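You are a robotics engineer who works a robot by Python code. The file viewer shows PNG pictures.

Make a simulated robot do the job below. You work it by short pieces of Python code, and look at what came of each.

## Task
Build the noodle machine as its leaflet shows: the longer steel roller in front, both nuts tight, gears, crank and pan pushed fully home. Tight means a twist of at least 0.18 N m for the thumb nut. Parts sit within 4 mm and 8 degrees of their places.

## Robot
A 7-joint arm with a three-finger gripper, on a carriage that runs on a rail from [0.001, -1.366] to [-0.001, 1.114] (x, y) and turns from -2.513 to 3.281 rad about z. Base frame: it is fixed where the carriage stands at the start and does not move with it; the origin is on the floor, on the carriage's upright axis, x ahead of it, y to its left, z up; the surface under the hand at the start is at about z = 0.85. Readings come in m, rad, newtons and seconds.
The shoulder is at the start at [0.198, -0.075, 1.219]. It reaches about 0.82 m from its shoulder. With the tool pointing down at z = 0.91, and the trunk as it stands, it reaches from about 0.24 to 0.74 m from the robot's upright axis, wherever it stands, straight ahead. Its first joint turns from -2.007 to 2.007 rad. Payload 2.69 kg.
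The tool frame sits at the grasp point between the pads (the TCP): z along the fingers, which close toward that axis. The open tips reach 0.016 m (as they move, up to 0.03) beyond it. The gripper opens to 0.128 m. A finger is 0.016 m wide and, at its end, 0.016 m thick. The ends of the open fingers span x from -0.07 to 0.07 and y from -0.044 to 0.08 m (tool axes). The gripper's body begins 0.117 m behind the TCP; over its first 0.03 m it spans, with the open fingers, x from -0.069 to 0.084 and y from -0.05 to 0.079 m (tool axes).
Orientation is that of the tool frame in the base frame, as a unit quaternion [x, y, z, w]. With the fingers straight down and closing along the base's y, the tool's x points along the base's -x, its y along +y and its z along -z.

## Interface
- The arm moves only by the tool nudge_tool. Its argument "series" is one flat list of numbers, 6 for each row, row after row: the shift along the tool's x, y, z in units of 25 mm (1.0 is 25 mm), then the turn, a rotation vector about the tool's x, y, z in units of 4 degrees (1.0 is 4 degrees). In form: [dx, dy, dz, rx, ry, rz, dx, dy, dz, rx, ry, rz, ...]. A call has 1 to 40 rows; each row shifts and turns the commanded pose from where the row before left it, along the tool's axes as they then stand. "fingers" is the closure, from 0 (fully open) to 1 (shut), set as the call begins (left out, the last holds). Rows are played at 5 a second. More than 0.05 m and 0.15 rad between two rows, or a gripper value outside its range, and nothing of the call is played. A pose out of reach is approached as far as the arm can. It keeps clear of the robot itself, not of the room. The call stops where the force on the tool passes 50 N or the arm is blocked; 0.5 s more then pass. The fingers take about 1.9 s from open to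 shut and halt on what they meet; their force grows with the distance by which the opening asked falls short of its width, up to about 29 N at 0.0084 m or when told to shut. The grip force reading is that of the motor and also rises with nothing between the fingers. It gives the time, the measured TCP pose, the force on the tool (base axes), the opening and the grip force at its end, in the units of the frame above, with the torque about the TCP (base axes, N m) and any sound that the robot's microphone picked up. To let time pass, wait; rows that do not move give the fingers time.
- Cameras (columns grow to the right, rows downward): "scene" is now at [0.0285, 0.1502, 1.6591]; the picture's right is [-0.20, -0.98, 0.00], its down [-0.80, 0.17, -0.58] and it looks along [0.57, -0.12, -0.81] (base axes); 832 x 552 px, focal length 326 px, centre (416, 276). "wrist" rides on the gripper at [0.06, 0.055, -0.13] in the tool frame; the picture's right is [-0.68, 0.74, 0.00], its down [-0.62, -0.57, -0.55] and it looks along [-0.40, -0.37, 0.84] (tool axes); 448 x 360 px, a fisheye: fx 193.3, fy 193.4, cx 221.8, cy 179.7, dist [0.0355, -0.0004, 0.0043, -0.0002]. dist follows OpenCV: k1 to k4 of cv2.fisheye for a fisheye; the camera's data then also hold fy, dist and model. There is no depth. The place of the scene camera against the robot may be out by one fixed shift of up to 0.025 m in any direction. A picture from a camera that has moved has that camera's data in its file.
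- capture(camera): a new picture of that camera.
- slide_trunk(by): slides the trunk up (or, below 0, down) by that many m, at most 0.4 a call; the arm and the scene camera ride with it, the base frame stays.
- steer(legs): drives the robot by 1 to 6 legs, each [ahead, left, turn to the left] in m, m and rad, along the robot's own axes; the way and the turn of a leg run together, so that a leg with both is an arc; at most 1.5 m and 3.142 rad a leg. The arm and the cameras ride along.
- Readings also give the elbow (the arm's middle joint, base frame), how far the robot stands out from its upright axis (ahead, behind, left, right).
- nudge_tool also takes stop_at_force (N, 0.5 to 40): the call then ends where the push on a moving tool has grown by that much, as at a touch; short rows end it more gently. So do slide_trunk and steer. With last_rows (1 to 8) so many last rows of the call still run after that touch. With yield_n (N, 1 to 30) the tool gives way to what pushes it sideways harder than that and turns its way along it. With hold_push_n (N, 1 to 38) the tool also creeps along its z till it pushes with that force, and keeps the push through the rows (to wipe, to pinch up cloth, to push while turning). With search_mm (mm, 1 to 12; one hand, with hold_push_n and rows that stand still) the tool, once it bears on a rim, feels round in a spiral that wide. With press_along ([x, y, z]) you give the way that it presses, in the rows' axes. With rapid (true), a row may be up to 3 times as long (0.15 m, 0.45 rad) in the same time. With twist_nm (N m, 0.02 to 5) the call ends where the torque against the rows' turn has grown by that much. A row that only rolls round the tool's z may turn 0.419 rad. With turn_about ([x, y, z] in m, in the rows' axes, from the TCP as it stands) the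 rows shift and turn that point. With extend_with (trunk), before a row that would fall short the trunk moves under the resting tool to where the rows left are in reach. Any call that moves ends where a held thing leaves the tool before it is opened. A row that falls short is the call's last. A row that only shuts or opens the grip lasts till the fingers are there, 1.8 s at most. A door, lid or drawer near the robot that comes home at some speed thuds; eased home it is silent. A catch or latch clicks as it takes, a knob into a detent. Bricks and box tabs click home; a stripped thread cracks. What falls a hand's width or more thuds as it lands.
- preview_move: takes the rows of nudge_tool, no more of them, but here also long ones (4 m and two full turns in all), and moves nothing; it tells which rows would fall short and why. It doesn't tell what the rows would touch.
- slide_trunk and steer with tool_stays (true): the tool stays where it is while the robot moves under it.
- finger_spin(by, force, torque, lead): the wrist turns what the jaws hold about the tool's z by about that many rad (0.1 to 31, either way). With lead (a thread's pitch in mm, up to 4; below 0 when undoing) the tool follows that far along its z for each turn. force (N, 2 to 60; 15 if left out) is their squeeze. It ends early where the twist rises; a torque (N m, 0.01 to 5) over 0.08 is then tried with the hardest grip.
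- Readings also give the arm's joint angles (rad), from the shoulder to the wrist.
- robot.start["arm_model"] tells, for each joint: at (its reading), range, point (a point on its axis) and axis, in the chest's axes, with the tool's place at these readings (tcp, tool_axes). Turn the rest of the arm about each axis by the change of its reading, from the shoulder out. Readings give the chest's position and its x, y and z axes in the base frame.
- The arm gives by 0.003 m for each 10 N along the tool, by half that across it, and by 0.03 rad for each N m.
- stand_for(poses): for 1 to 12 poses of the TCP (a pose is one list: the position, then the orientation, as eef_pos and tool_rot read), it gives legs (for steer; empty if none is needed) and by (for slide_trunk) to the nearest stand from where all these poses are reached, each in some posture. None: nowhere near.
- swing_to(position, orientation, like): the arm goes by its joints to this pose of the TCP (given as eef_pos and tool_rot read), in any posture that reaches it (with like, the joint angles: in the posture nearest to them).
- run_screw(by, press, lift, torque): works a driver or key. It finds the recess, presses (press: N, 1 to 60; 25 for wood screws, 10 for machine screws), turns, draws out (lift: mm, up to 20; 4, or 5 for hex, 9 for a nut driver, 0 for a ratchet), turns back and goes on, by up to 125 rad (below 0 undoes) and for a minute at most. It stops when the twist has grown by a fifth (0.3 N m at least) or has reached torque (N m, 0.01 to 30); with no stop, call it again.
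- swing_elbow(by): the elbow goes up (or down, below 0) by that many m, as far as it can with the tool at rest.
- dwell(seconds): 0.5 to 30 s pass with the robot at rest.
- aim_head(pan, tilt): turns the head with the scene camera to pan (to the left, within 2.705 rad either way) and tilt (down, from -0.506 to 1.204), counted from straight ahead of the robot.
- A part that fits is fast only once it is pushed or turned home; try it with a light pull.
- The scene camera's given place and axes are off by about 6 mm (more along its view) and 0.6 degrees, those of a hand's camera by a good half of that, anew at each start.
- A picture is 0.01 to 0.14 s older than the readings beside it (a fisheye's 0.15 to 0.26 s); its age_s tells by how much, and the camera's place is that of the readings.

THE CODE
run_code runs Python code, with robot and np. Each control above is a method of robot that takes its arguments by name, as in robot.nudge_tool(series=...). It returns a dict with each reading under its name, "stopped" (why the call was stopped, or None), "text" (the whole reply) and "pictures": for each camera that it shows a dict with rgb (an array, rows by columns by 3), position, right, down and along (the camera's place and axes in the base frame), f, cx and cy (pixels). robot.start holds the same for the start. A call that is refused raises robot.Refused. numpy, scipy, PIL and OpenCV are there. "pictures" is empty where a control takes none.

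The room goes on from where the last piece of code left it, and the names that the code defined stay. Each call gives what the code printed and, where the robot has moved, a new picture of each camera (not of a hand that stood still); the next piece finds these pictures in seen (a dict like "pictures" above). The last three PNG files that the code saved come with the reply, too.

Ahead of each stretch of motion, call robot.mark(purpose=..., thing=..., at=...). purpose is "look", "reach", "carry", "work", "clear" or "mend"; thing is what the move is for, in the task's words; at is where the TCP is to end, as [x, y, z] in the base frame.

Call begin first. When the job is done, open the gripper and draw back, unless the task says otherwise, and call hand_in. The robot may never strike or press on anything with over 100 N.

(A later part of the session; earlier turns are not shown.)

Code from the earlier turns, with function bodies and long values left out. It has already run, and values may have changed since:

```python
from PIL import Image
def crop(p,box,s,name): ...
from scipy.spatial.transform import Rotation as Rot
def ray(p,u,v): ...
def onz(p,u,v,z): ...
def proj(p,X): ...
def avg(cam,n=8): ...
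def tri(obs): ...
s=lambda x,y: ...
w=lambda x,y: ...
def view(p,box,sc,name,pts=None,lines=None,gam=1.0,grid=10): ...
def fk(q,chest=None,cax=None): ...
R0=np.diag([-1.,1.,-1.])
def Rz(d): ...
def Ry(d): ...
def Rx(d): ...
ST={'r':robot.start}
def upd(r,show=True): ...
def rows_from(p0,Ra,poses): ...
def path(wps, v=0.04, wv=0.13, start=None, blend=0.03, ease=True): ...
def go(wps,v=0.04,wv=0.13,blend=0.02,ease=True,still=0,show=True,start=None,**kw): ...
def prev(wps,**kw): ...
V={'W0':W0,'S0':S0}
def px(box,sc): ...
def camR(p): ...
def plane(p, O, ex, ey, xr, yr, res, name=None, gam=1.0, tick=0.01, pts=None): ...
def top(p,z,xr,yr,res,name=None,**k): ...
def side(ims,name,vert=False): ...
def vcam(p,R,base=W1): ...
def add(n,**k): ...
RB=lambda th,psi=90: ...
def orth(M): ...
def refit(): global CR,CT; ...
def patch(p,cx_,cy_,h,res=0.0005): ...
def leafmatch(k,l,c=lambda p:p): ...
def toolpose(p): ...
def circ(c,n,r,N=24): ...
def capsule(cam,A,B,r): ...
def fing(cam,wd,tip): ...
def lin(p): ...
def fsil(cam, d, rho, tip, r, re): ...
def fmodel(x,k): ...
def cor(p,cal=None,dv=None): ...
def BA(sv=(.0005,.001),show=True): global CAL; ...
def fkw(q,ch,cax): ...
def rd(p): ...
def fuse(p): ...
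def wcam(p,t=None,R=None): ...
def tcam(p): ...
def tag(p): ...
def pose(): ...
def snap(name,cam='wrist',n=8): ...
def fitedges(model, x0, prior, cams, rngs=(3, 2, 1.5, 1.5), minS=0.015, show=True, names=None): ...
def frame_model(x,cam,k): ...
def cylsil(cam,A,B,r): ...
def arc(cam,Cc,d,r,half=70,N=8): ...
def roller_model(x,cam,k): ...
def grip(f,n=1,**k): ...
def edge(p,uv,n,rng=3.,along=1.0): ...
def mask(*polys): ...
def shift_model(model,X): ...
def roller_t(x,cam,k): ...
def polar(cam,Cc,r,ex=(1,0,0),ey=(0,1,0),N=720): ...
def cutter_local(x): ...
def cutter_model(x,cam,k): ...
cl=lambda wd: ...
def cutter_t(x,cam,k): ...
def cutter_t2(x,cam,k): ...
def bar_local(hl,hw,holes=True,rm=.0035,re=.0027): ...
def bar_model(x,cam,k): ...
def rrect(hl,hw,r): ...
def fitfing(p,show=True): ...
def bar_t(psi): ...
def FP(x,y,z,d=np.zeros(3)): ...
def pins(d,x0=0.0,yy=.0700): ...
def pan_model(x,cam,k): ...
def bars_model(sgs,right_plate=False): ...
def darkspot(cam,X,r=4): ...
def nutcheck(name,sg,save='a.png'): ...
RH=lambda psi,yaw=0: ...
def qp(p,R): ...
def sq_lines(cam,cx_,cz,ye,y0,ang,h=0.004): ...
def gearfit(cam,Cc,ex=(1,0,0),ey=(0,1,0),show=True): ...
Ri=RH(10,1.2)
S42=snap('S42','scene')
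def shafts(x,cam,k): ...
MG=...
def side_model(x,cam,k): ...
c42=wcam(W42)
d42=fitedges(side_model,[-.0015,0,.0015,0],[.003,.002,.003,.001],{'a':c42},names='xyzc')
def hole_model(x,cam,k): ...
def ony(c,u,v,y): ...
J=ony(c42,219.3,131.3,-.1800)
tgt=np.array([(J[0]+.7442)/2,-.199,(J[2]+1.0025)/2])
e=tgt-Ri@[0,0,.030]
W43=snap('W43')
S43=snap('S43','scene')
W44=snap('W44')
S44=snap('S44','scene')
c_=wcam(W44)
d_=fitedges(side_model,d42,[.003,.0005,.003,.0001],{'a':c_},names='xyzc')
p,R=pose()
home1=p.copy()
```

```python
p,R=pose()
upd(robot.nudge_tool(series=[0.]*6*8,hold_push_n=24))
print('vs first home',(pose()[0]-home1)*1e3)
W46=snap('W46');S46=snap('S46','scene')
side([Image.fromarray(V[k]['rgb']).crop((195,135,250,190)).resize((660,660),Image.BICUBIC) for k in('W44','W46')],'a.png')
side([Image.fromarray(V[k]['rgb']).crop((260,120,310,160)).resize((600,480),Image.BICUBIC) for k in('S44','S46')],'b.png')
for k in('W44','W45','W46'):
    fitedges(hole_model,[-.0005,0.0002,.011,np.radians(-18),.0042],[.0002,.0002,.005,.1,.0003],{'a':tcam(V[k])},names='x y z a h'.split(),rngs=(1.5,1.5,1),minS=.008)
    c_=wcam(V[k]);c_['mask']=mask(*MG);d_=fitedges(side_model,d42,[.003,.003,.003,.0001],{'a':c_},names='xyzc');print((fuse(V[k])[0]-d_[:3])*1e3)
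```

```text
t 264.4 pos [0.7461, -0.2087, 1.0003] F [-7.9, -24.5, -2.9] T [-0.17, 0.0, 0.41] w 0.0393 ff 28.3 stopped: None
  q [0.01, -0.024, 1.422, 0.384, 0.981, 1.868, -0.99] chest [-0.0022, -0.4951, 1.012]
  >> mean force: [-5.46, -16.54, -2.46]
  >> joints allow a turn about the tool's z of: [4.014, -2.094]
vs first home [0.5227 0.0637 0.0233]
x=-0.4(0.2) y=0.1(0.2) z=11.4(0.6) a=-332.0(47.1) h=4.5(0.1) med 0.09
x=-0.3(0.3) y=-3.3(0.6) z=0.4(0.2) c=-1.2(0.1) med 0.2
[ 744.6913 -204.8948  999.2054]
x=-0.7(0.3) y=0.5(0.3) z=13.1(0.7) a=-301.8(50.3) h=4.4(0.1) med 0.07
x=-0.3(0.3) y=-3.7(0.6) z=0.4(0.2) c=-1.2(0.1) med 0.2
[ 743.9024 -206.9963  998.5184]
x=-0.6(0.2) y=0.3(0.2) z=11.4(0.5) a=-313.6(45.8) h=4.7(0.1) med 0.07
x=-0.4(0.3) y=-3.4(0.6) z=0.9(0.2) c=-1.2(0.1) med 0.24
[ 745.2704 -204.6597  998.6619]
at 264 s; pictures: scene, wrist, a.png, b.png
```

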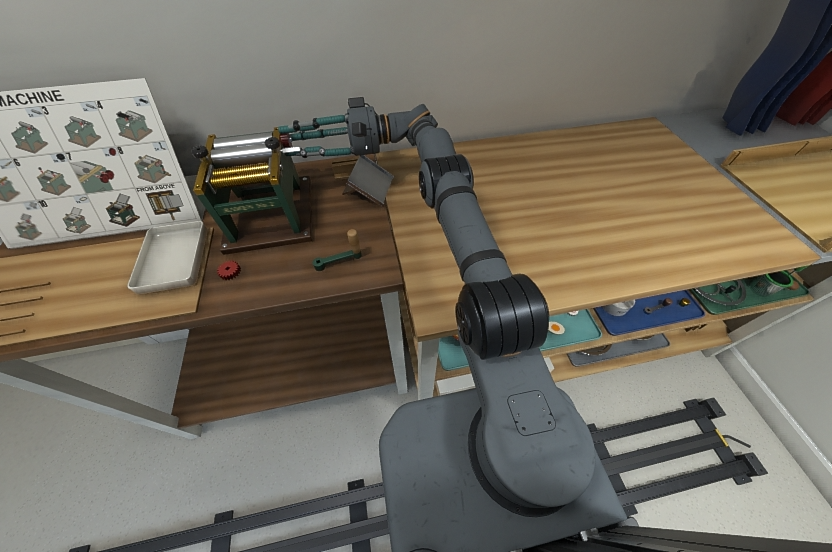

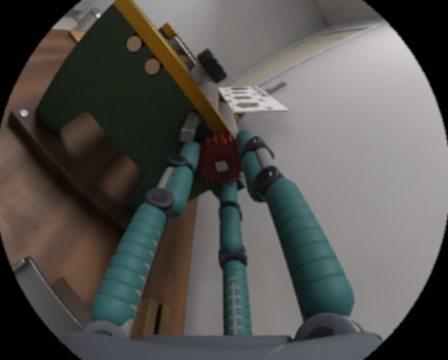

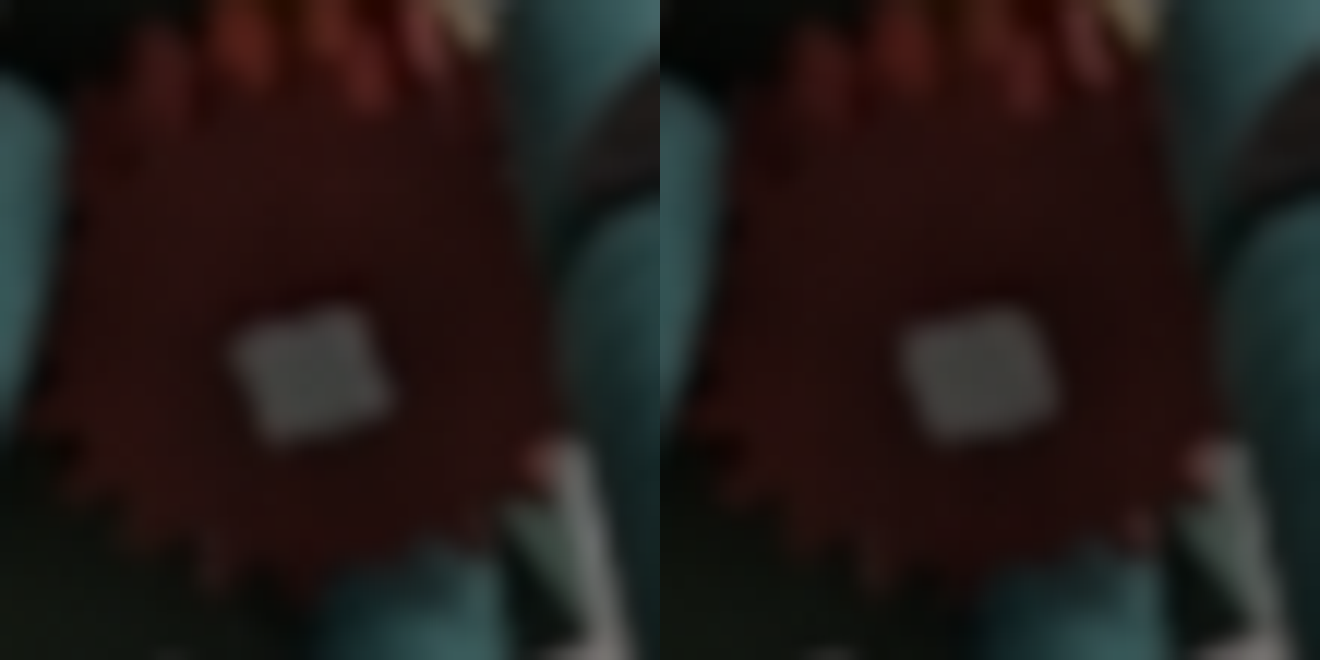

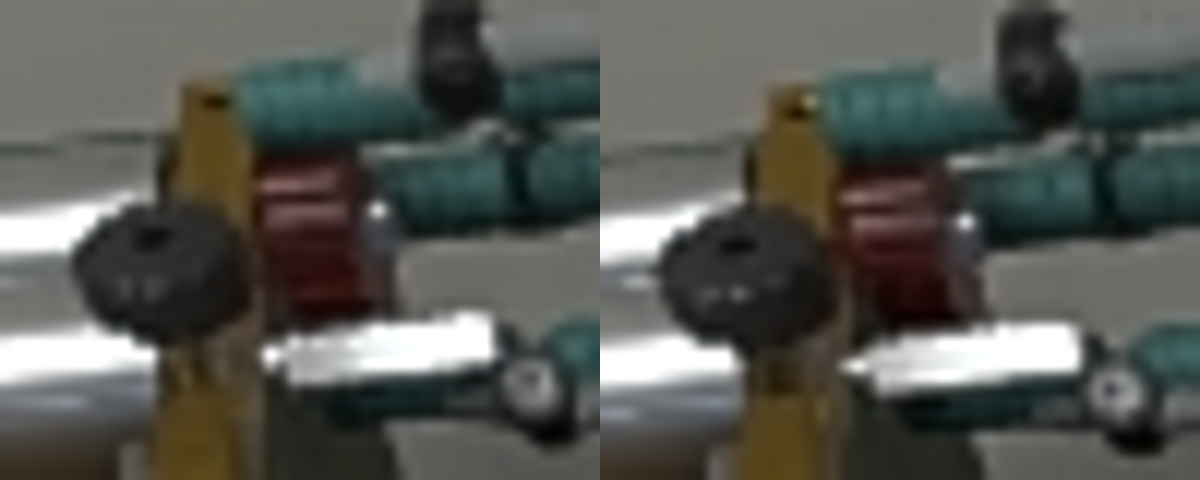

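```python
robot.mark(purpose='clear',thing='first gear',at=[0.74,-0.275,1.002])
upd(robot.nudge_tool(series=[0.]*6*5,hold_push_n=2))
grip(cl(0.053))
W47=snap('W47')
p,R=pose()
Rg=RB(0,-23.0);g=np.array([.5142,-.0235,0.880])
wp=[(p+[-.001,-.06,0],R),((0.68,-0.29,1.02),Rx(75)@Rz(5)@R0),((0.51,-0.22,1.0),Rx(25)@Rz(-12)@R0),((0.49,-0.08,0.95),Rg),(g+[-.005,0,0.03],Rg)]
prev(wp+[(g,Rg)])
print(ST['r']['elbow'])
```

```text
t 265.7 pos [0.7459, -0.2088, 1.0002] F [1.2, -2.9, -0.4] T [-0.03, 0.02, 0.03] w 0.0393 ff 28.5 stopped: None
  q [0.023, -0.035, 1.408, 0.417, 0.983, 1.873, -1.016] chest [0.0008, -0.4911, 1.0124]
  >> mean force: [-0.67, -8.72, -0.74]
  >> joints allow a turn about the tool's z of: [4.014, -2.094]
t 266.5 pos [0.7441, -0.2067, 0.9987] F [1.7, -2.1, 0.4] T [-0.05, -0.03, 0.04] w 0.0526 ff 0.1 stopped: None
  q [0.024, -0.038, 1.401, 0.431, 0.984, 1.871, -1.021] chest [0.0008, -0.4911, 1.0124]
  >> mean force: [0.92, -2.59, 0.26]
  >> joints allow a turn about the tool's z of: [4.014, -2.094]
every row is in reach
[0.5041, -0.4893, 1.0253]
at 267 s; pictures: scene, wrist
```

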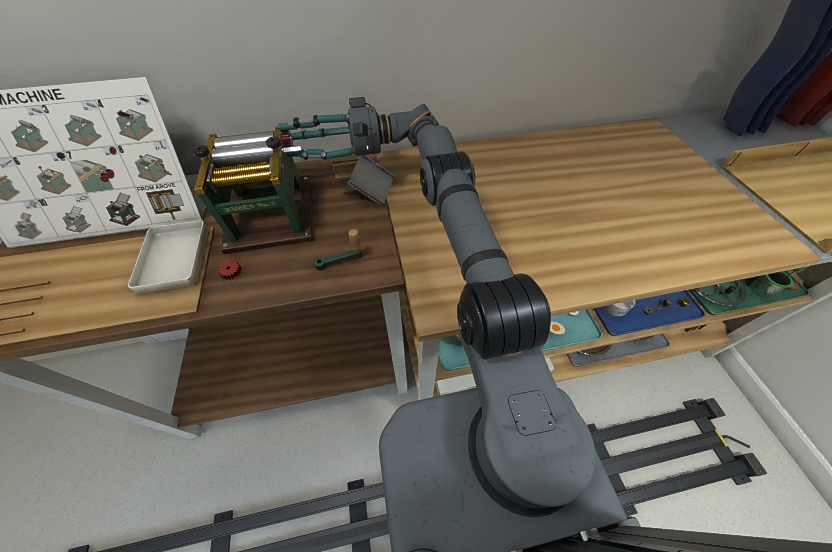

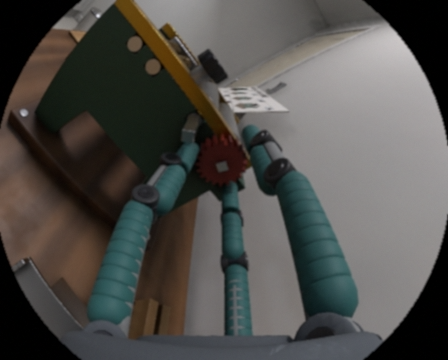

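```python
def scam_t(k):
    p=V[k];c=cor(p);t,R=p['tp'],p['tR'];c['position']=R.T@(c['position']-t)
    for a_ in('right','down','along'): c[a_]=R.T@c[a_]
    return c
print(tri([(scam_t('S4'),(239,279.5)),(scam_t('S11'),(456,199)),(scam_t('S42'),(388,98.5))]))
print(tri([(scam_t('S4'),(296,282.5)),(scam_t('S11'),(504.5,204)),(scam_t('S42'),(392,125))]))
view(S42,(330,80,510,210),7,'a.png',gam=.7)
```

```text
(array([-0.0527,  0.0323, -0.1461]), [1.4, 0.7, 2.1])
(array([ 0.0631,  0.0586, -0.1402]), [1.5, 1.5, 1.1])
at 267 s; pictures: a.png
```

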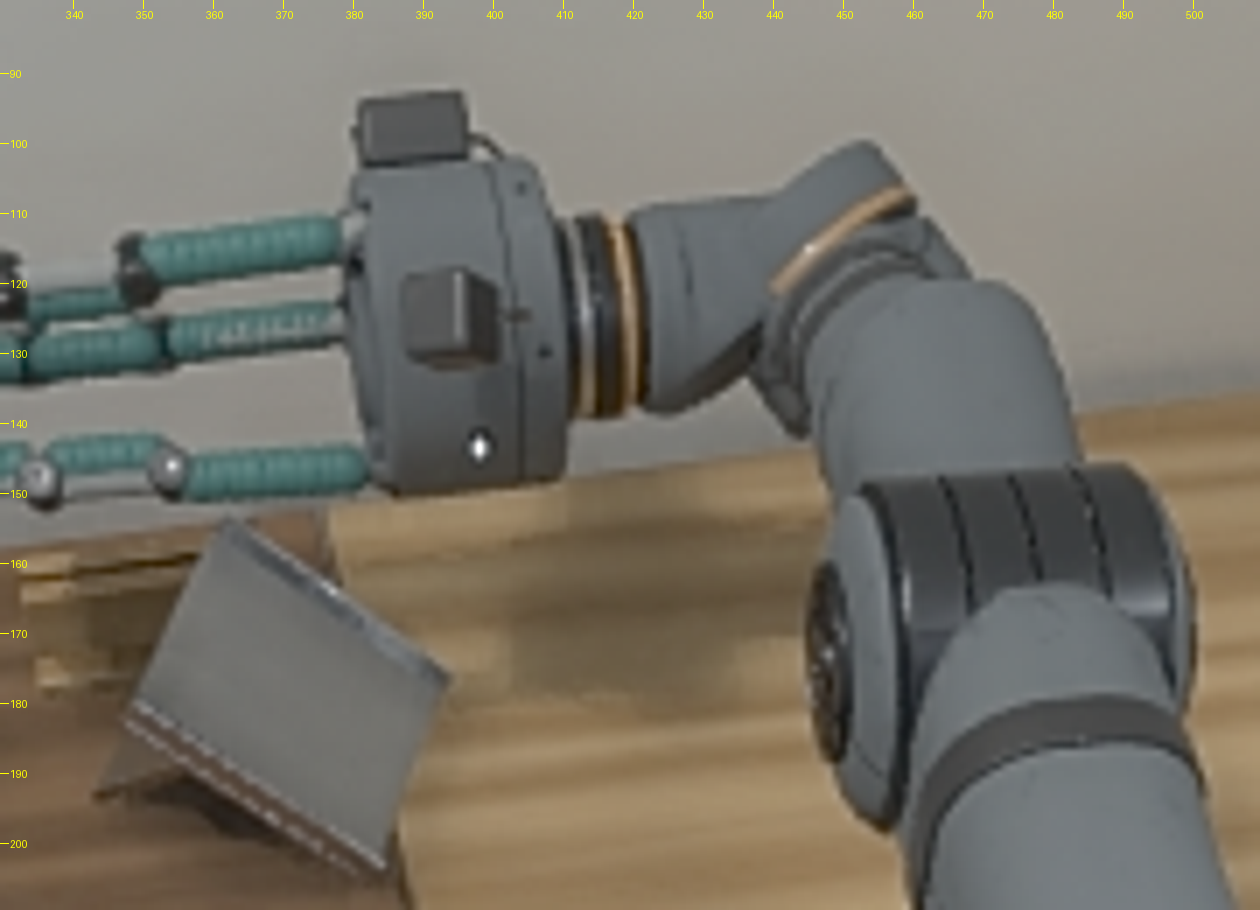

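```python
p,R=pose()
Rg=RB(0,67.3);g=np.array([.5142,-.0245,0.880])
wp=[(p+[-.0005,-.06,0.001],R),((0.68,-0.29,1.02),Rx(75)@Rz(15)@R0),((0.51,-0.22,1.0),Rx(25)@Rz(45)@R0),((0.495,-0.08,0.95),Rg),(g+[0,0,0.024],Rg)]
prev(wp+[(g,Rg)])
go([(p+[0,-.025,0.001],R)],v=.01,ease=False)
robot.mark(purpose='reach',thing='second gear',at=list(g))
go(wp,v=0.035,blend=.015,still=1)
W48=snap('W48');S48=snap('S48','scene');c_=wcam(W48)
def holefit_w(c_,X,ang):
    x=fitedges(hole_model,[X[0],X[1],X[2],np.radians(ang),.0043],[.003,.003,.0001,.1,.0003],{'a':c_},names='x y z a h'.split(),rngs=(2,1.5,1),minS=.008);return x
G1=gearfit(c_,(.5142,-.0245,.8638));x1=holefit_w(c_,G1,7.3)
top(c_,.8638,(G1[0]-.035,G1[0]+.035),(G1[1]-.035,G1[1]+.035),.0001,'a.png',gam=.7,tick=.005)
view(S48,(255,100,345,175),12,'b.png',gam=.7)
```

```text
every row is in reach
t 267.6 pos [0.7454, -0.2328, 1.001] F [0.9, -0.3, 0.5] T [0.01, -0.04, -0.01] w 0.0523 ff 0.1 stopped: None
  q [0.059, -0.037, 1.405, 0.421, 0.953, 1.92, -1.037] chest [0.0007, -0.4908, 1.0124]
  >> joints allow a turn about the tool's z of: [4.014, -2.094]
  err mm [0.2604 0.2133 0.7604] deg [ 0.1951  0.08   -0.0275]
t 272.2 pos [0.5146, -0.0257, 0.9014] F [-0.3, -0.3, 0.2] T [0.01, 0.02, -0.04] w 0.0523 ff 0.0 stopped: None
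  q [-0.707, -0.12, 1.045, 0.436, -0.688, 2.047, -1.037] chest [0.0008, -0.4908, 1.0128]
  >> joints allow a turn about the tool's z of: [4.189, -1.92]
  err mm [ 0.1564 -0.5964 -1.9124] deg [-0.164   0.104   0.1945]
x=515.4(0.1) y=-21.9(0.1) z=863.8(0.1) a=118.9(52.3) h=4.3(0.1) med 0.04
at 272 s; pictures: scene, wrist, a.png, b.png
```

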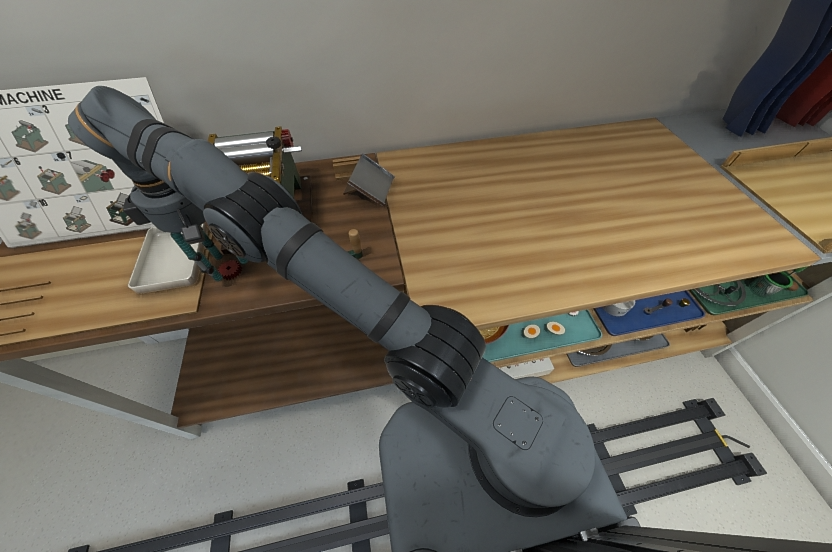

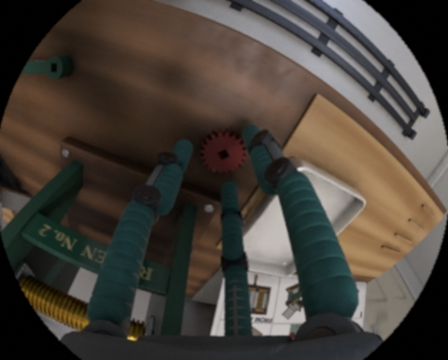

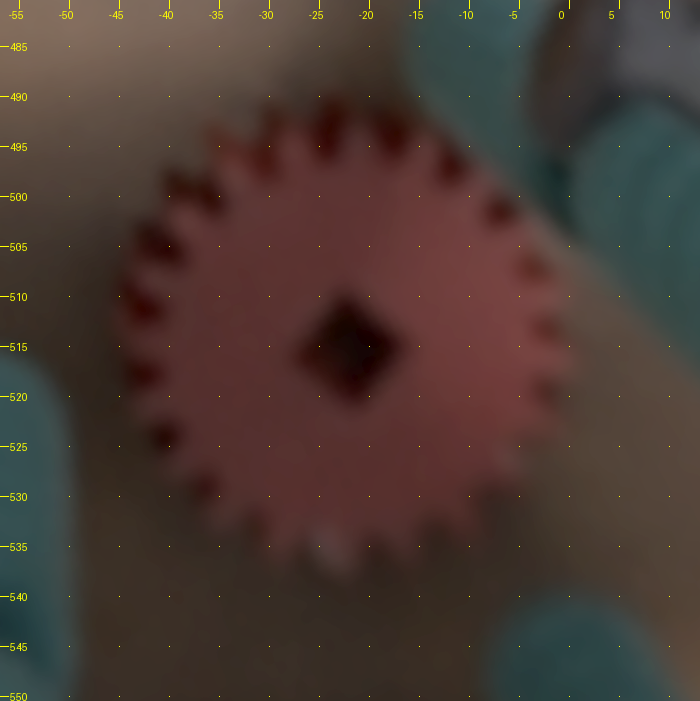

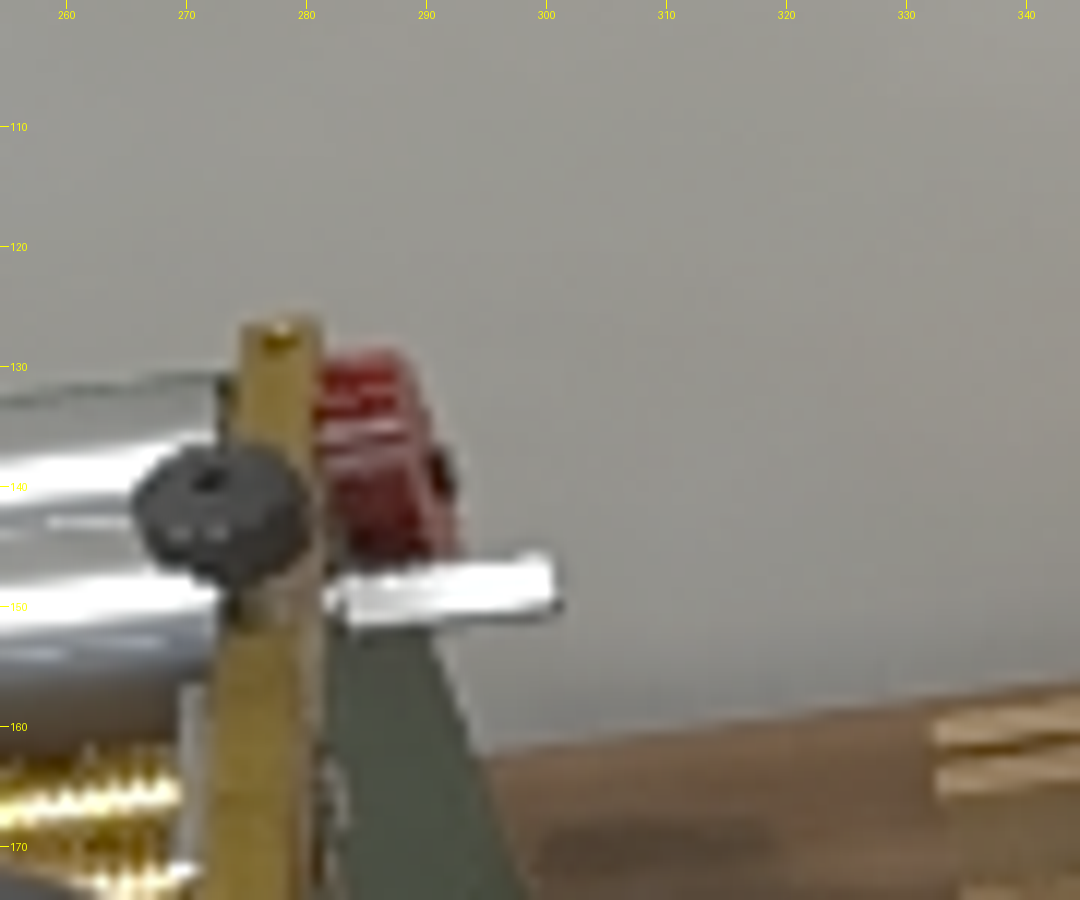

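```python
g=np.array([x1[0]-.0003,x1[1]-.0003,0.881])
go([(g+[0,0,.017],Rg),(g,Rg)],v=0.006,blend=.001)
r=grip(cl(0.029));zp=pose()[0][2];print(zp)
assert 0.036<r['gripper_width']<0.043
W49=snap('W49')
xh=fitedges(hole_model,[0,0,zp-.864,np.radians(60),.0042],[.001,.001,.001,.1,.001],{'a':tcam(W49)},names='x y z a h'.split(),rngs=(1.5,1.5,1),minS=.008)
p,R=pose();Ri=RH(-30,-0.2)
robot.mark(purpose='carry',thing='second gear',at=[0.703,-0.25,1.001])
go([(p+[-.012,-.005,.045],Rg),((0.49,-0.10,0.97),Rg),((0.51,-0.23,1.0),Rx(25)@Rz(35)@R0),((0.63,-0.30,1.02),Rx(70)@Rz(-15)@R0),((0.7035,-0.30,1.001),Ri)],v=0.035,blend=.015,still=1)
W50=snap('W50');S50=snap('S50','scene');c50=wcam(W50);c50['mask']=mask(*MG)
d50=fitedges(side_model,[-.0004,-.003,.0005,-.0012],[.003,.001,.003,.0002],{'a':c50},names='xyzc')
view(c50,(130,50,320,200),7,'a.png',lines=side_model(d50,0,0)+sq_lines(c50,.7035,1.001,-.218,-.181,0),gam=.55)
```

```text
t 273.6 pos [0.5144, -0.0221, 0.883] F [0.7, -1.0, -0.5] T [0.02, 0.02, 0.0] w 0.0523 ff 0.1 stopped: None
  q [-0.627, -0.225, 1.04, 0.529, -0.613, 1.911, -0.93] chest [0.0008, -0.491, 1.0128]
  >> joints allow a turn about the tool's z of: [4.189, -2.094]
  err mm [-0.3252 -0.1725  1.9628] deg [ 0.1772  0.0254 -0.4138]
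t 274.6 pos [0.5144, -0.022, 0.883] F [0.0, -0.1, 0.4] T [0.0, -0.03, -0.01] w 0.0392 ff 28.8 stopped: None
  q [-0.625, -0.227, 1.04, 0.529, -0.613, 1.909, -0.929] chest [0.0007, -0.4909, 1.0128]
  >> mean force: [-0.22, -0.32, 0.1]
  >> joints allow a turn about the tool's z of: [4.189, -2.094]
0.8830002717420514
x=-1.0(0.4) y=0.2(0.4) z=18.8(0.9) a=1052.0(49.0) h=4.4(0.1) med 0.06
t 280.1 pos [0.7045, -0.2985, 1.002] F [-0.5, -1.4, -0.6] T [-0.07, -0.01, -0.02] w 0.0392 ff 28.8 stopped: None
  q [0.283, -0.194, 1.166, 0.944, 0.846, 2.023, -0.693] chest [0.0002, -0.4904, 1.0118]
  >> joints allow a turn about the tool's z of: [3.665, -2.793]
  err mm [0.8922 1.9005 0.7113] deg [-0.1925 -0.0299  0.0407]
x=0.3(0.5) y=-1.0(1.2) z=0.2(0.4) c=-0.9(0.3) med 0.17
at 280 s; pictures: scene, wrist, a.png
```

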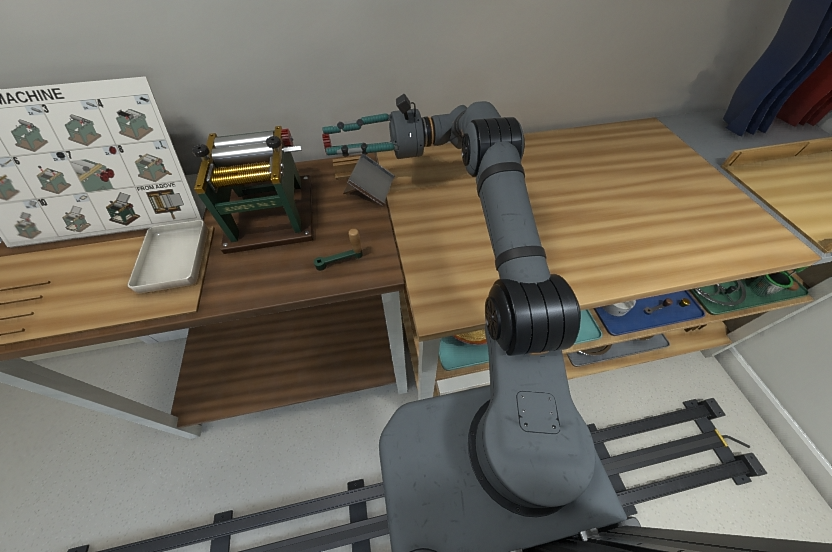

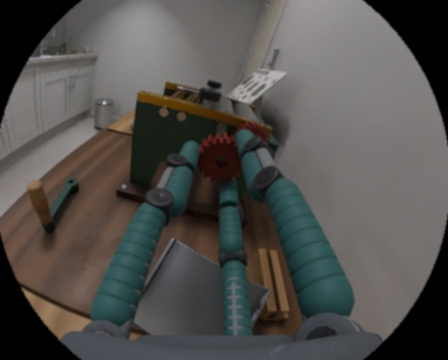

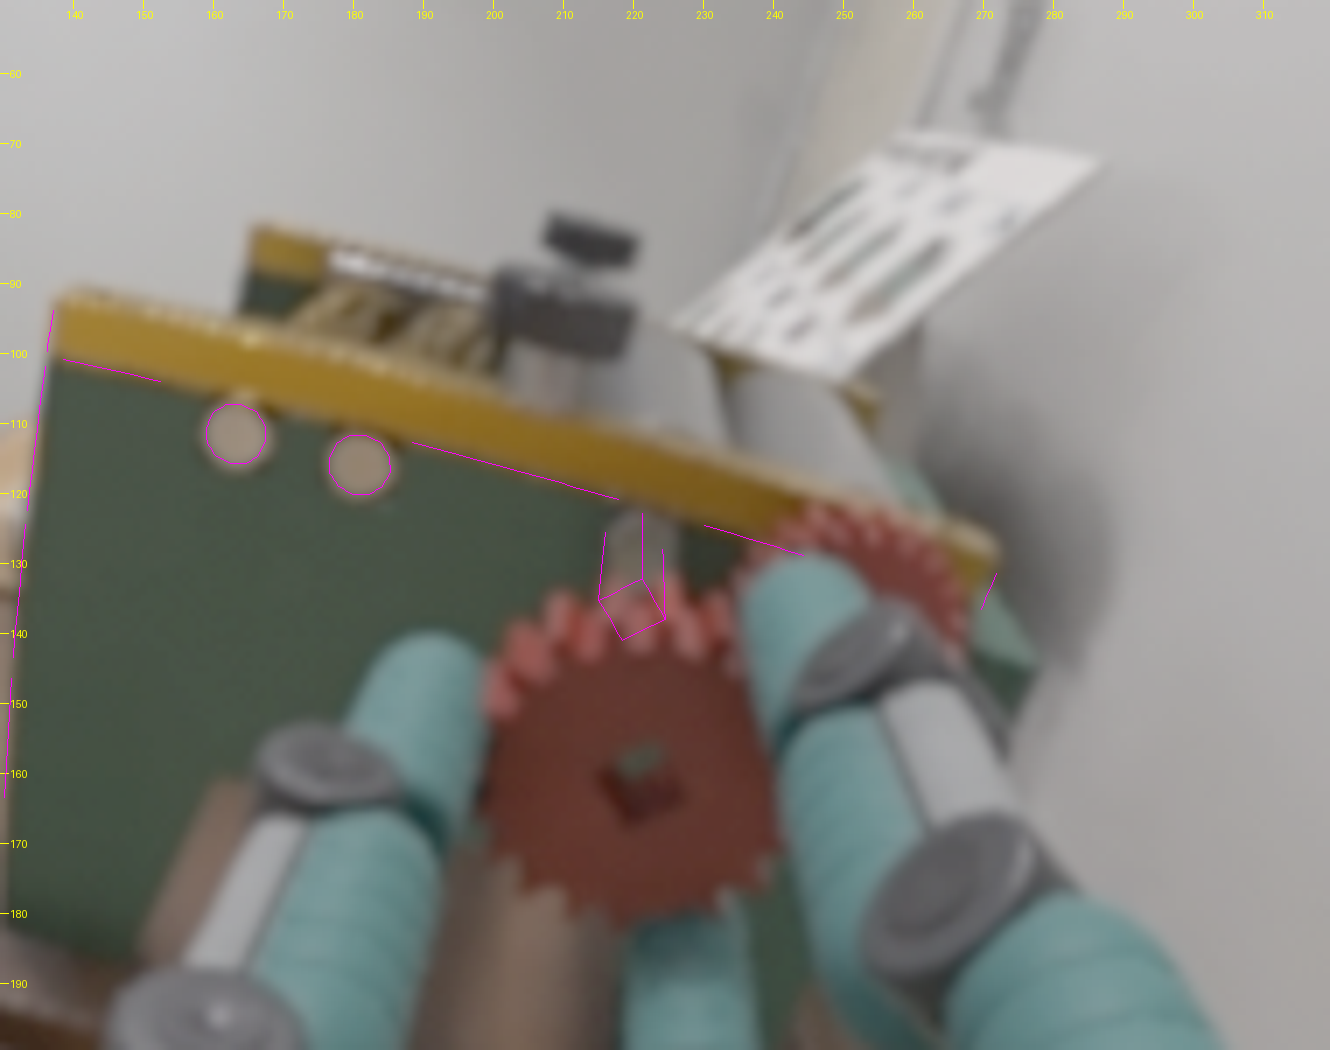

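```python
e=np.array([.7035,-.218-.033,.9997])
robot.mark(purpose='work',thing='second gear',at=list(e+[0,.039,0]))
go([(e+[0,-.008,0],Ri)],v=0.015)
go([(e+[0,-.003,0],Ri),(e+[0,.012,0],Ri)],v=0.002,ease=False,blend=.001,stop_at_force=3)
p,R=pose();print('gear front centre',p+R@[0,0,.033])
W51=snap('W51');S51=snap('S51','scene');c_=wcam(W51);c_['mask']=mask(*MG)
d_=fitedges(side_model,d50,[.003,.001,.003,.0001],{'a':c_},names='xyzc');print((p-d_[:3])*1e3)
view(c_,(150,70,290,200),7,'a.png',lines=side_model(d_,0,0),gam=.55)
view(S51,(255,100,345,175),12,'b.png',gam=.7)
```

```text
t 281.5 pos [0.7036, -0.2607, 0.9993] F [-0.6, -0.5, -1.1] T [-0.03, 0.0, -0.03] w 0.0392 ff 29.2 stopped: None
  q [0.229, -0.201, 1.148, 0.995, 0.918, 1.944, -0.682] chest [0.0001, -0.4904, 1.0118]
  >> joints allow a turn about the tool's z of: [3.665, -2.793]
  err mm [-0.4258 -0.6608 -0.6163] deg [-0.1805 -0.056   0.0022]
t 284.2 pos [0.7033, -0.239, 0.9998] F [0.2, -0.7, -1.7] T [-0.07, -0.01, 0.0] w 0.0392 ff 29.1 stopped: None
  q [0.197, -0.202, 1.145, 1.004, 0.958, 1.911, -0.675] chest [0.0002, -0.4904, 1.0118]
  >> joints allow a turn about the tool's z of: [3.665, -2.793]
  err mm [-0.1402  0.7019  0.1106] deg [ 0.1617 -0.2012  0.0297]
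gear front centre [ 0.7032 -0.2053  0.9999]
x=-0.5(0.3) y=-0.8(0.6) z=0.4(0.3) c=-0.9(0.1) med 0.17
[ 703.8971 -237.4724  999.3701]
at 284 s; pictures: scene, wrist, a.png, b.png
```

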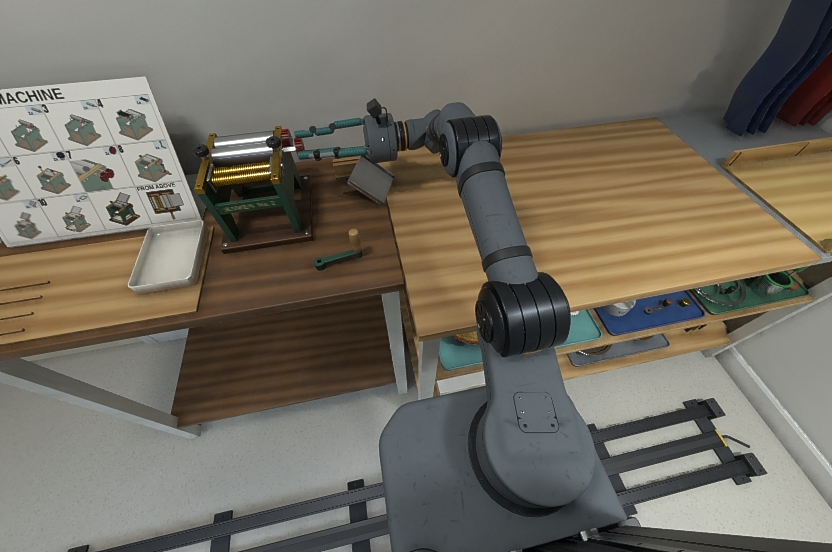

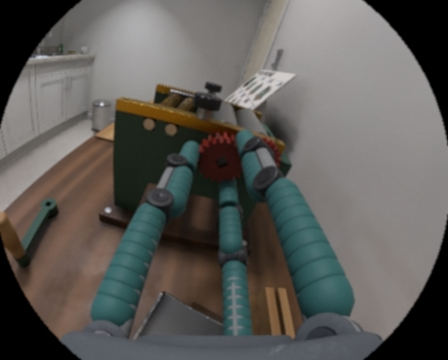

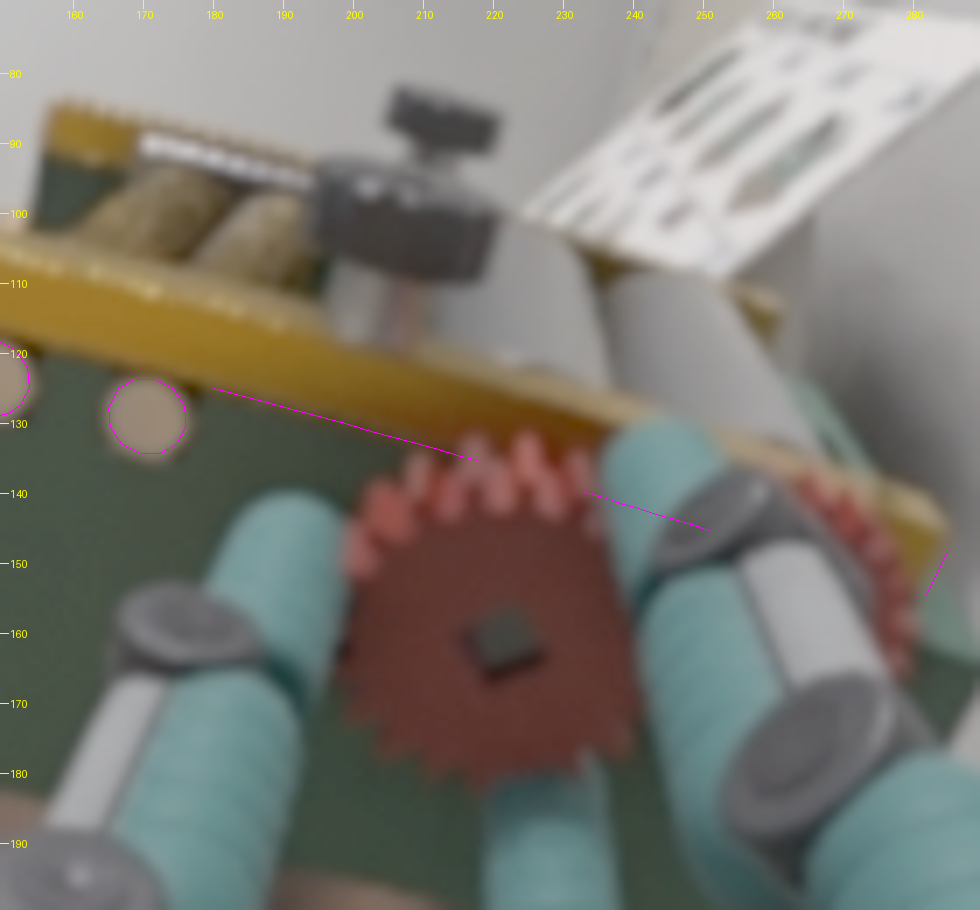

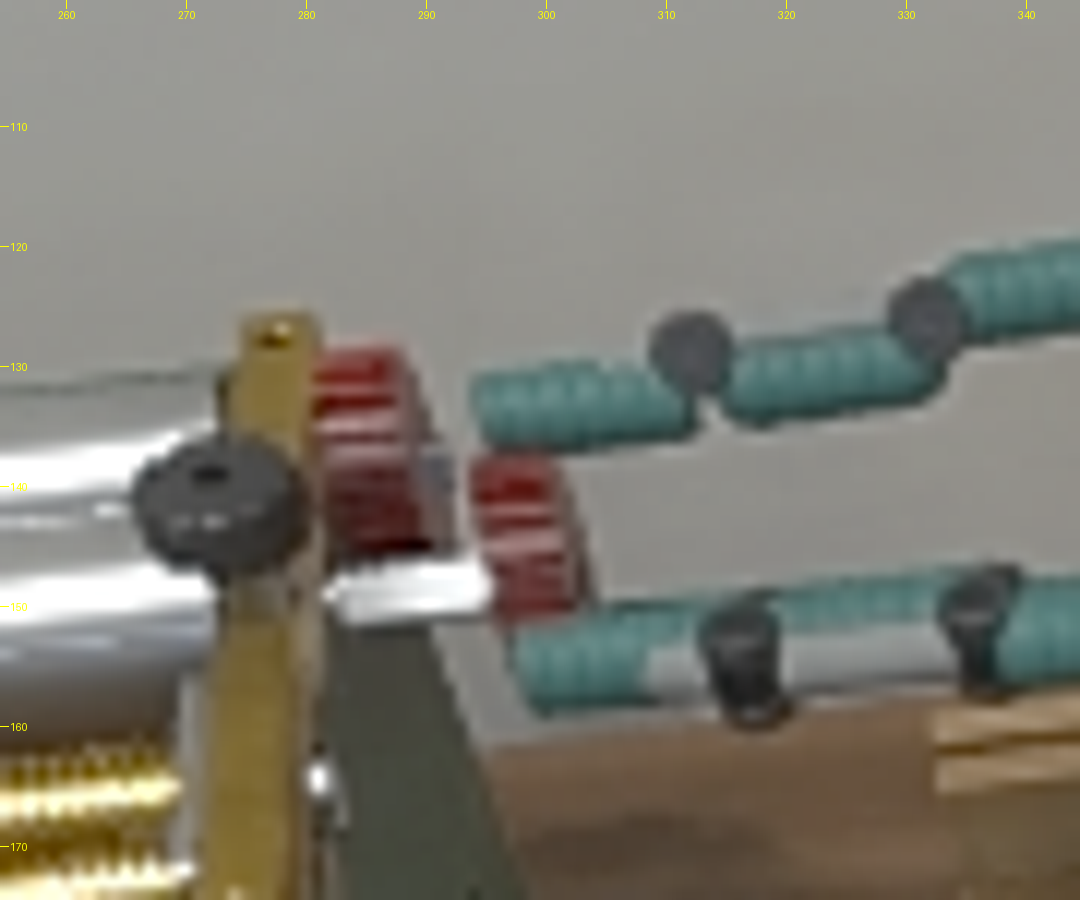

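```python
p,R=pose()
go([(p+[0,.030,0],R)],v=0.004,ease=False,stop_at_force=6)
p,R=pose();print('gear front centre',p+R@[0,0,.033])
if (p+R@[0,0,.033])[1]>-.185:
    upd(robot.nudge_tool(series=[0.]*6*6,hold_push_n=16))
    p,R=pose();print('gear front centre',p+R@[0,0,.033])
W52=snap('W52');S52=snap('S52','scene');c_=wcam(W52);c_['mask']=mask(*MG)
d_=fitedges(side_model,d50,[.003,.001,.003,.0001],{'a':c_},names='xyzc');print((p-d_[:3])*1e3)
view(c_,(150,70,300,210),7,'a.png',lines=side_model(d_,0,0),gam=.55)
view(S52,(255,100,345,175),12,'b.png',gam=.7)
ims=[top(wcam(V[k]),0.866,(0.465,0.525),(-0.315,-0.195),0.00018,gam=.6,tick=.005) for k in('W48','W37','W40','W28')]
side(ims[:2],'t1.jpg');side(ims[2:],'t2.jpg');side([Image.open('t1.jpg'),Image.open('t2.jpg')],'c.png',True)
```

```text
t 286.1 pos [0.7038, -0.2108, 0.9996] F [0.7, -1.5, -2.4] T [-0.06, 0.02, -0.02] w 0.0392 ff 29.1 stopped: None
  q [0.154, -0.202, 1.138, 1.018, 1.009, 1.857, -0.654] chest [0.0003, -0.4907, 1.0118]
  >> joints allow a turn about the tool's z of: [3.665, -2.967]
  err mm [ 0.0488 -2.2752  0.4295] deg [-0.0129  0.0222 -0.0986]
gear front centre [ 0.7033 -0.1776  1.0003]
t 287.4 pos [0.7042, -0.2105, 1.0001] F [-6.8, -16.7, -3.7] T [-0.14, 0.01, 0.13] w 0.0392 ff 28.7 stopped: None
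  q [0.147, -0.199, 1.141, 1.011, 1.011, 1.85, -0.646] chest [-0.0004, -0.4928, 1.0104]
  >> mean force: [-4.05, -12.39, -2.95]
  >> joints allow a turn about the tool's z of: [3.665, -2.967]
gear front centre [ 0.7037 -0.1771  1.    ]
x=-0.8(0.3) y=-0.9(0.5) z=-0.1(0.3) c=-0.9(0.1) med 0.12
[ 704.5587 -209.1752 1000.0782]
at 287 s; pictures: scene, wrist, a.png, b.png, c.png
```

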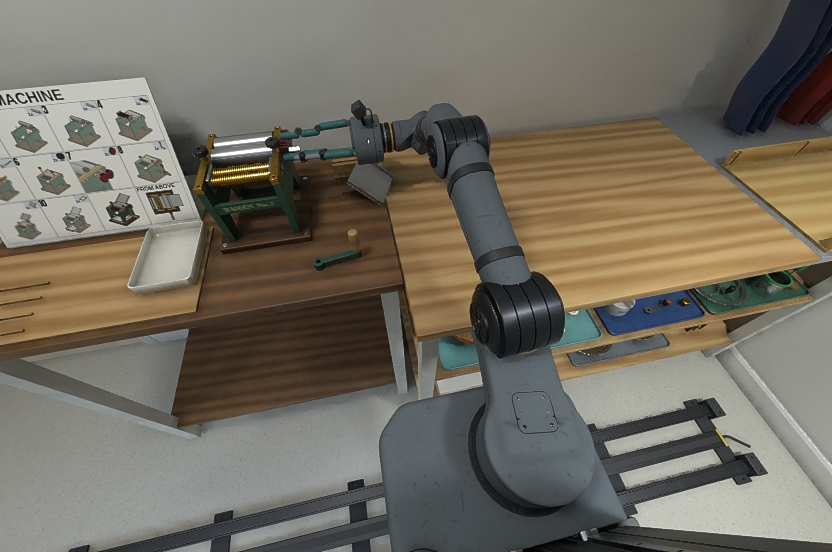

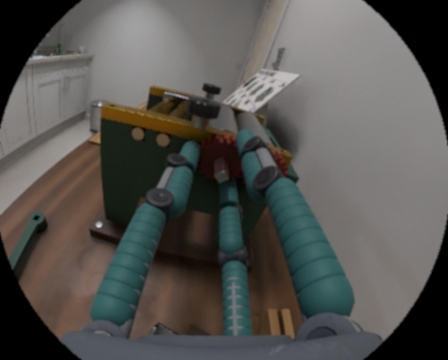

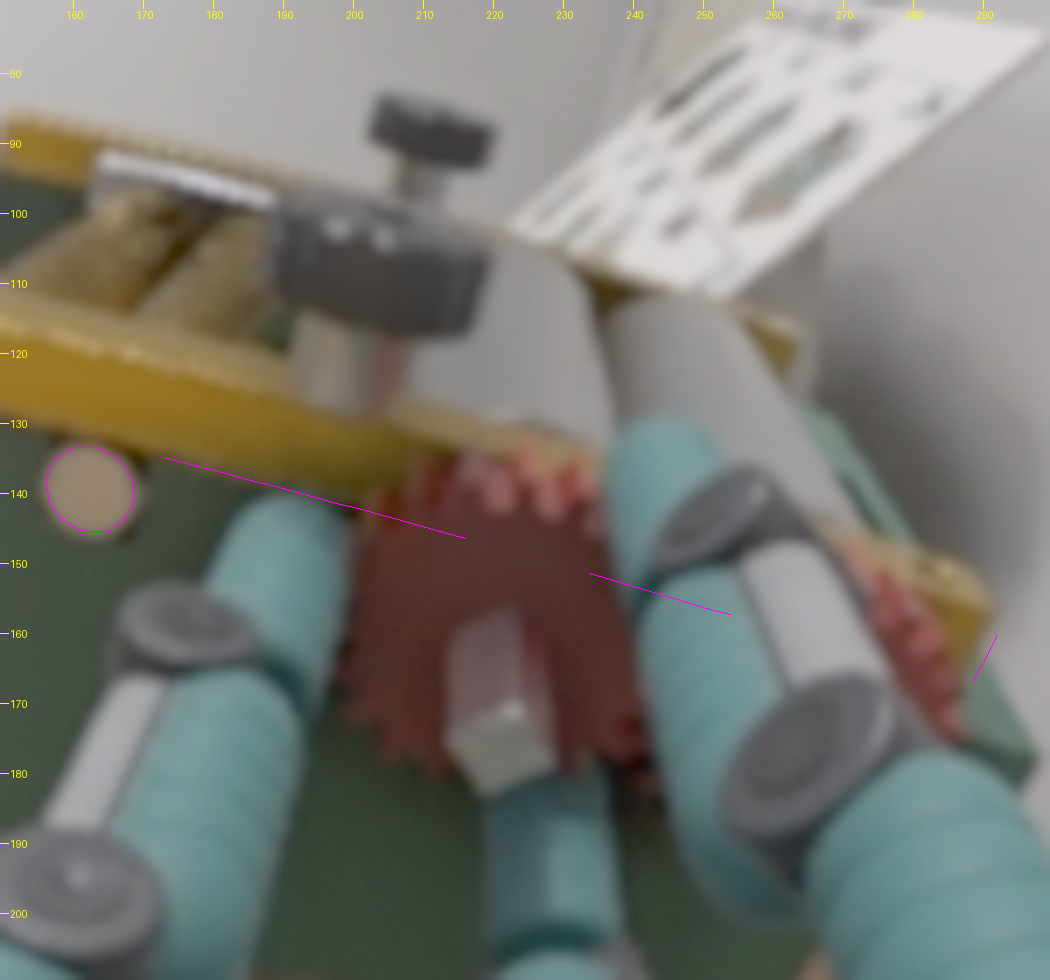

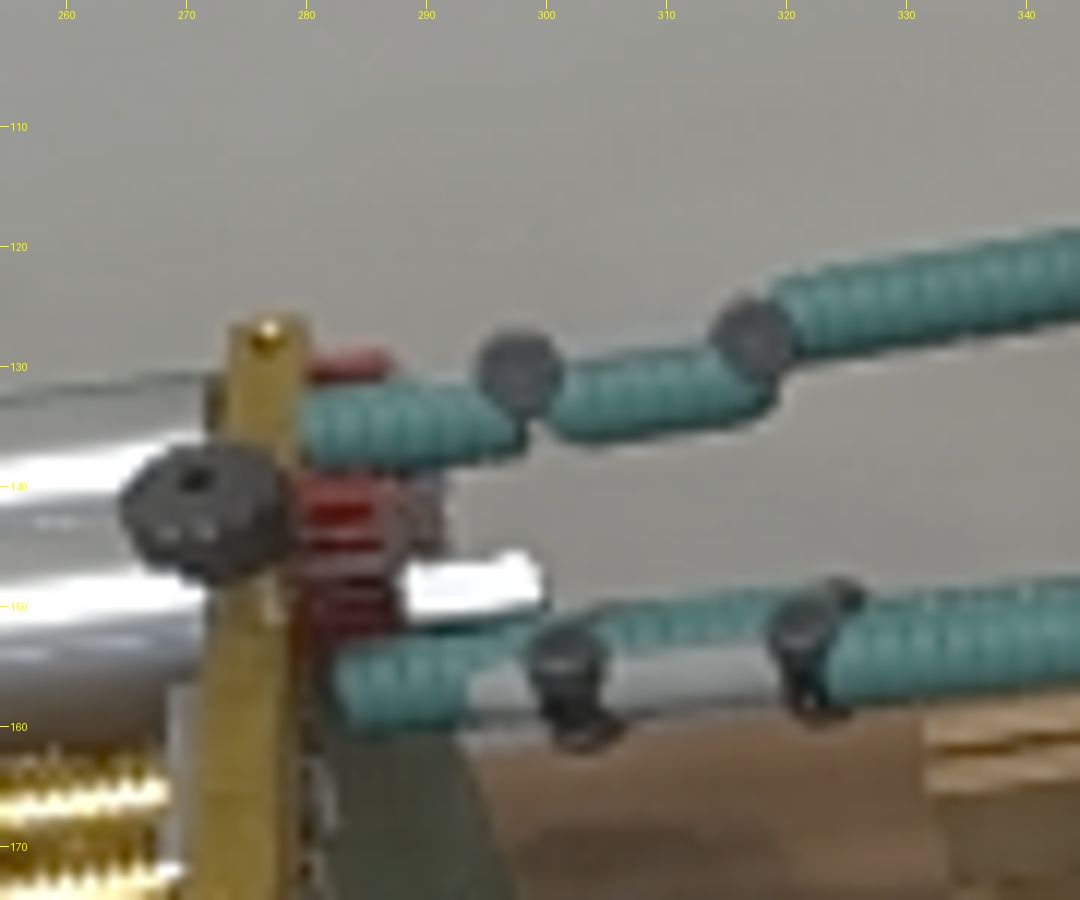

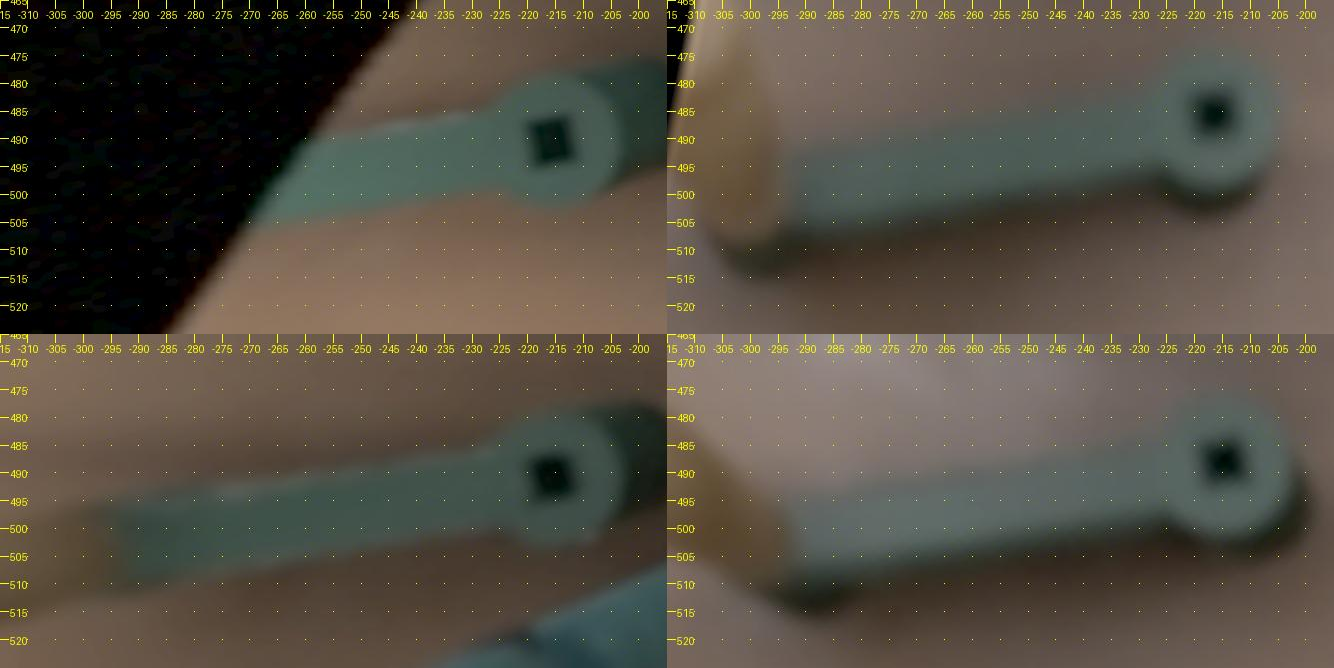

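```python
robot.mark(purpose='clear',thing='second gear',at=[0.704,-0.275,1.0])
upd(robot.nudge_tool(series=[0.]*6*4,hold_push_n=2))
home2=pose()[0]
grip(cl(0.051))
W53=snap('W53')
p,R=pose()
Rg=RB(0,9);g=np.array([.4900,-.2152,0.8825])
go([(p+[0,-.025,0],R)],v=.01,ease=False)
wp=[(p+[0,-.07,0],R),((0.62,-0.29,1.03),Rx(60)@Rz(-18)@R0),((0.50,-0.215,1.02),Rx(10)@Rz(5)@R0),(g+[0,0,0.08],Rg),(g+[0,0,0.026],Rg)]
prev(wp+[(g,Rg)])
robot.mark(purpose='reach',thing='crank',at=list(g))
go(wp,v=0.035,blend=.015,still=1,fingers=cl(0.037))
W54=snap('W54');S54=snap('S54','scene');c_=wcam(W54)
H=gearfit(c_,(.490,-.2152,.866));xk=holefit_w(c_,H,54)
top(c_,.866,(H[0]-.035,H[0]+.035),(H[1]-.09,H[1]+.035),.0001,'a.png',gam=.6,tick=.005)
view(S54,(180,90,400,290),5,'b.png',gam=.7)
```

```text
t 288.5 pos [0.7039, -0.2106, 1.0001] F [0.5, -1.3, -1.1] T [-0.07, -0.01, -0.02] w 0.0392 ff 28.7 stopped: None
  q [0.154, -0.201, 1.14, 1.016, 1.011, 1.857, -0.654] chest [0.0001, -0.4912, 1.0115]
  >> mean force: [-0.76, -6.67, -2.07]
  >> joints allow a turn about the tool's z of: [3.665, -2.967]
t 289.2 pos [0.7036, -0.2089, 0.9999] F [-0.8, -0.8, 0.0] T [0.03, 0.0, -0.01] w 0.0504 ff 0.1 stopped: None
  q [0.152, -0.202, 1.14, 1.018, 1.012, 1.857, -0.658] chest [-0.0001, -0.4911, 1.0116]
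  >> mean force: [0.35, -0.54, -0.67]
  >> joints allow a turn about the tool's z of: [3.665, -2.967]
t 290.2 pos [0.7034, -0.2356, 1.0007] F [-0.3, -0.6, -0.4] T [0.04, 0.02, -0.01] w 0.0504 ff 0.0 stopped: None
  q [0.188, -0.199, 1.143, 1.011, 0.969, 1.902, -0.674] chest [-0.0002, -0.4912, 1.0115]
  >> joints allow a turn about the tool's z of: [3.665, -2.793]
  err mm [ 0.3407 -0.6152  0.546 ] deg [ 0.0297 -0.0151 -0.1273]
every row is in reach
t 294.6 pos [0.4902, -0.218, 0.9083] F [-0.2, -0.4, 0.6] T [0.01, 0.0, 0.01] w 0.0363 ff 0.0 stopped: None
  q [-0.192, -0.531, 0.401, 1.635, -0.365, 1.306, 0.195] chest [-0.0003, -0.4911, 1.0115]
  >> joints allow a turn about the tool's z of: [2.967, -3.142]
  err mm [-0.4117 -2.0408  0.3266] deg [-0.0936  0.1241  0.3934]
x=490.1(0.2) y=-214.9(0.2) z=866.0(0.1) a=941.0(53.4) h=4.3(0.1) med 0.07
at 295 s; pictures: scene, wrist, a.png, b.png
```

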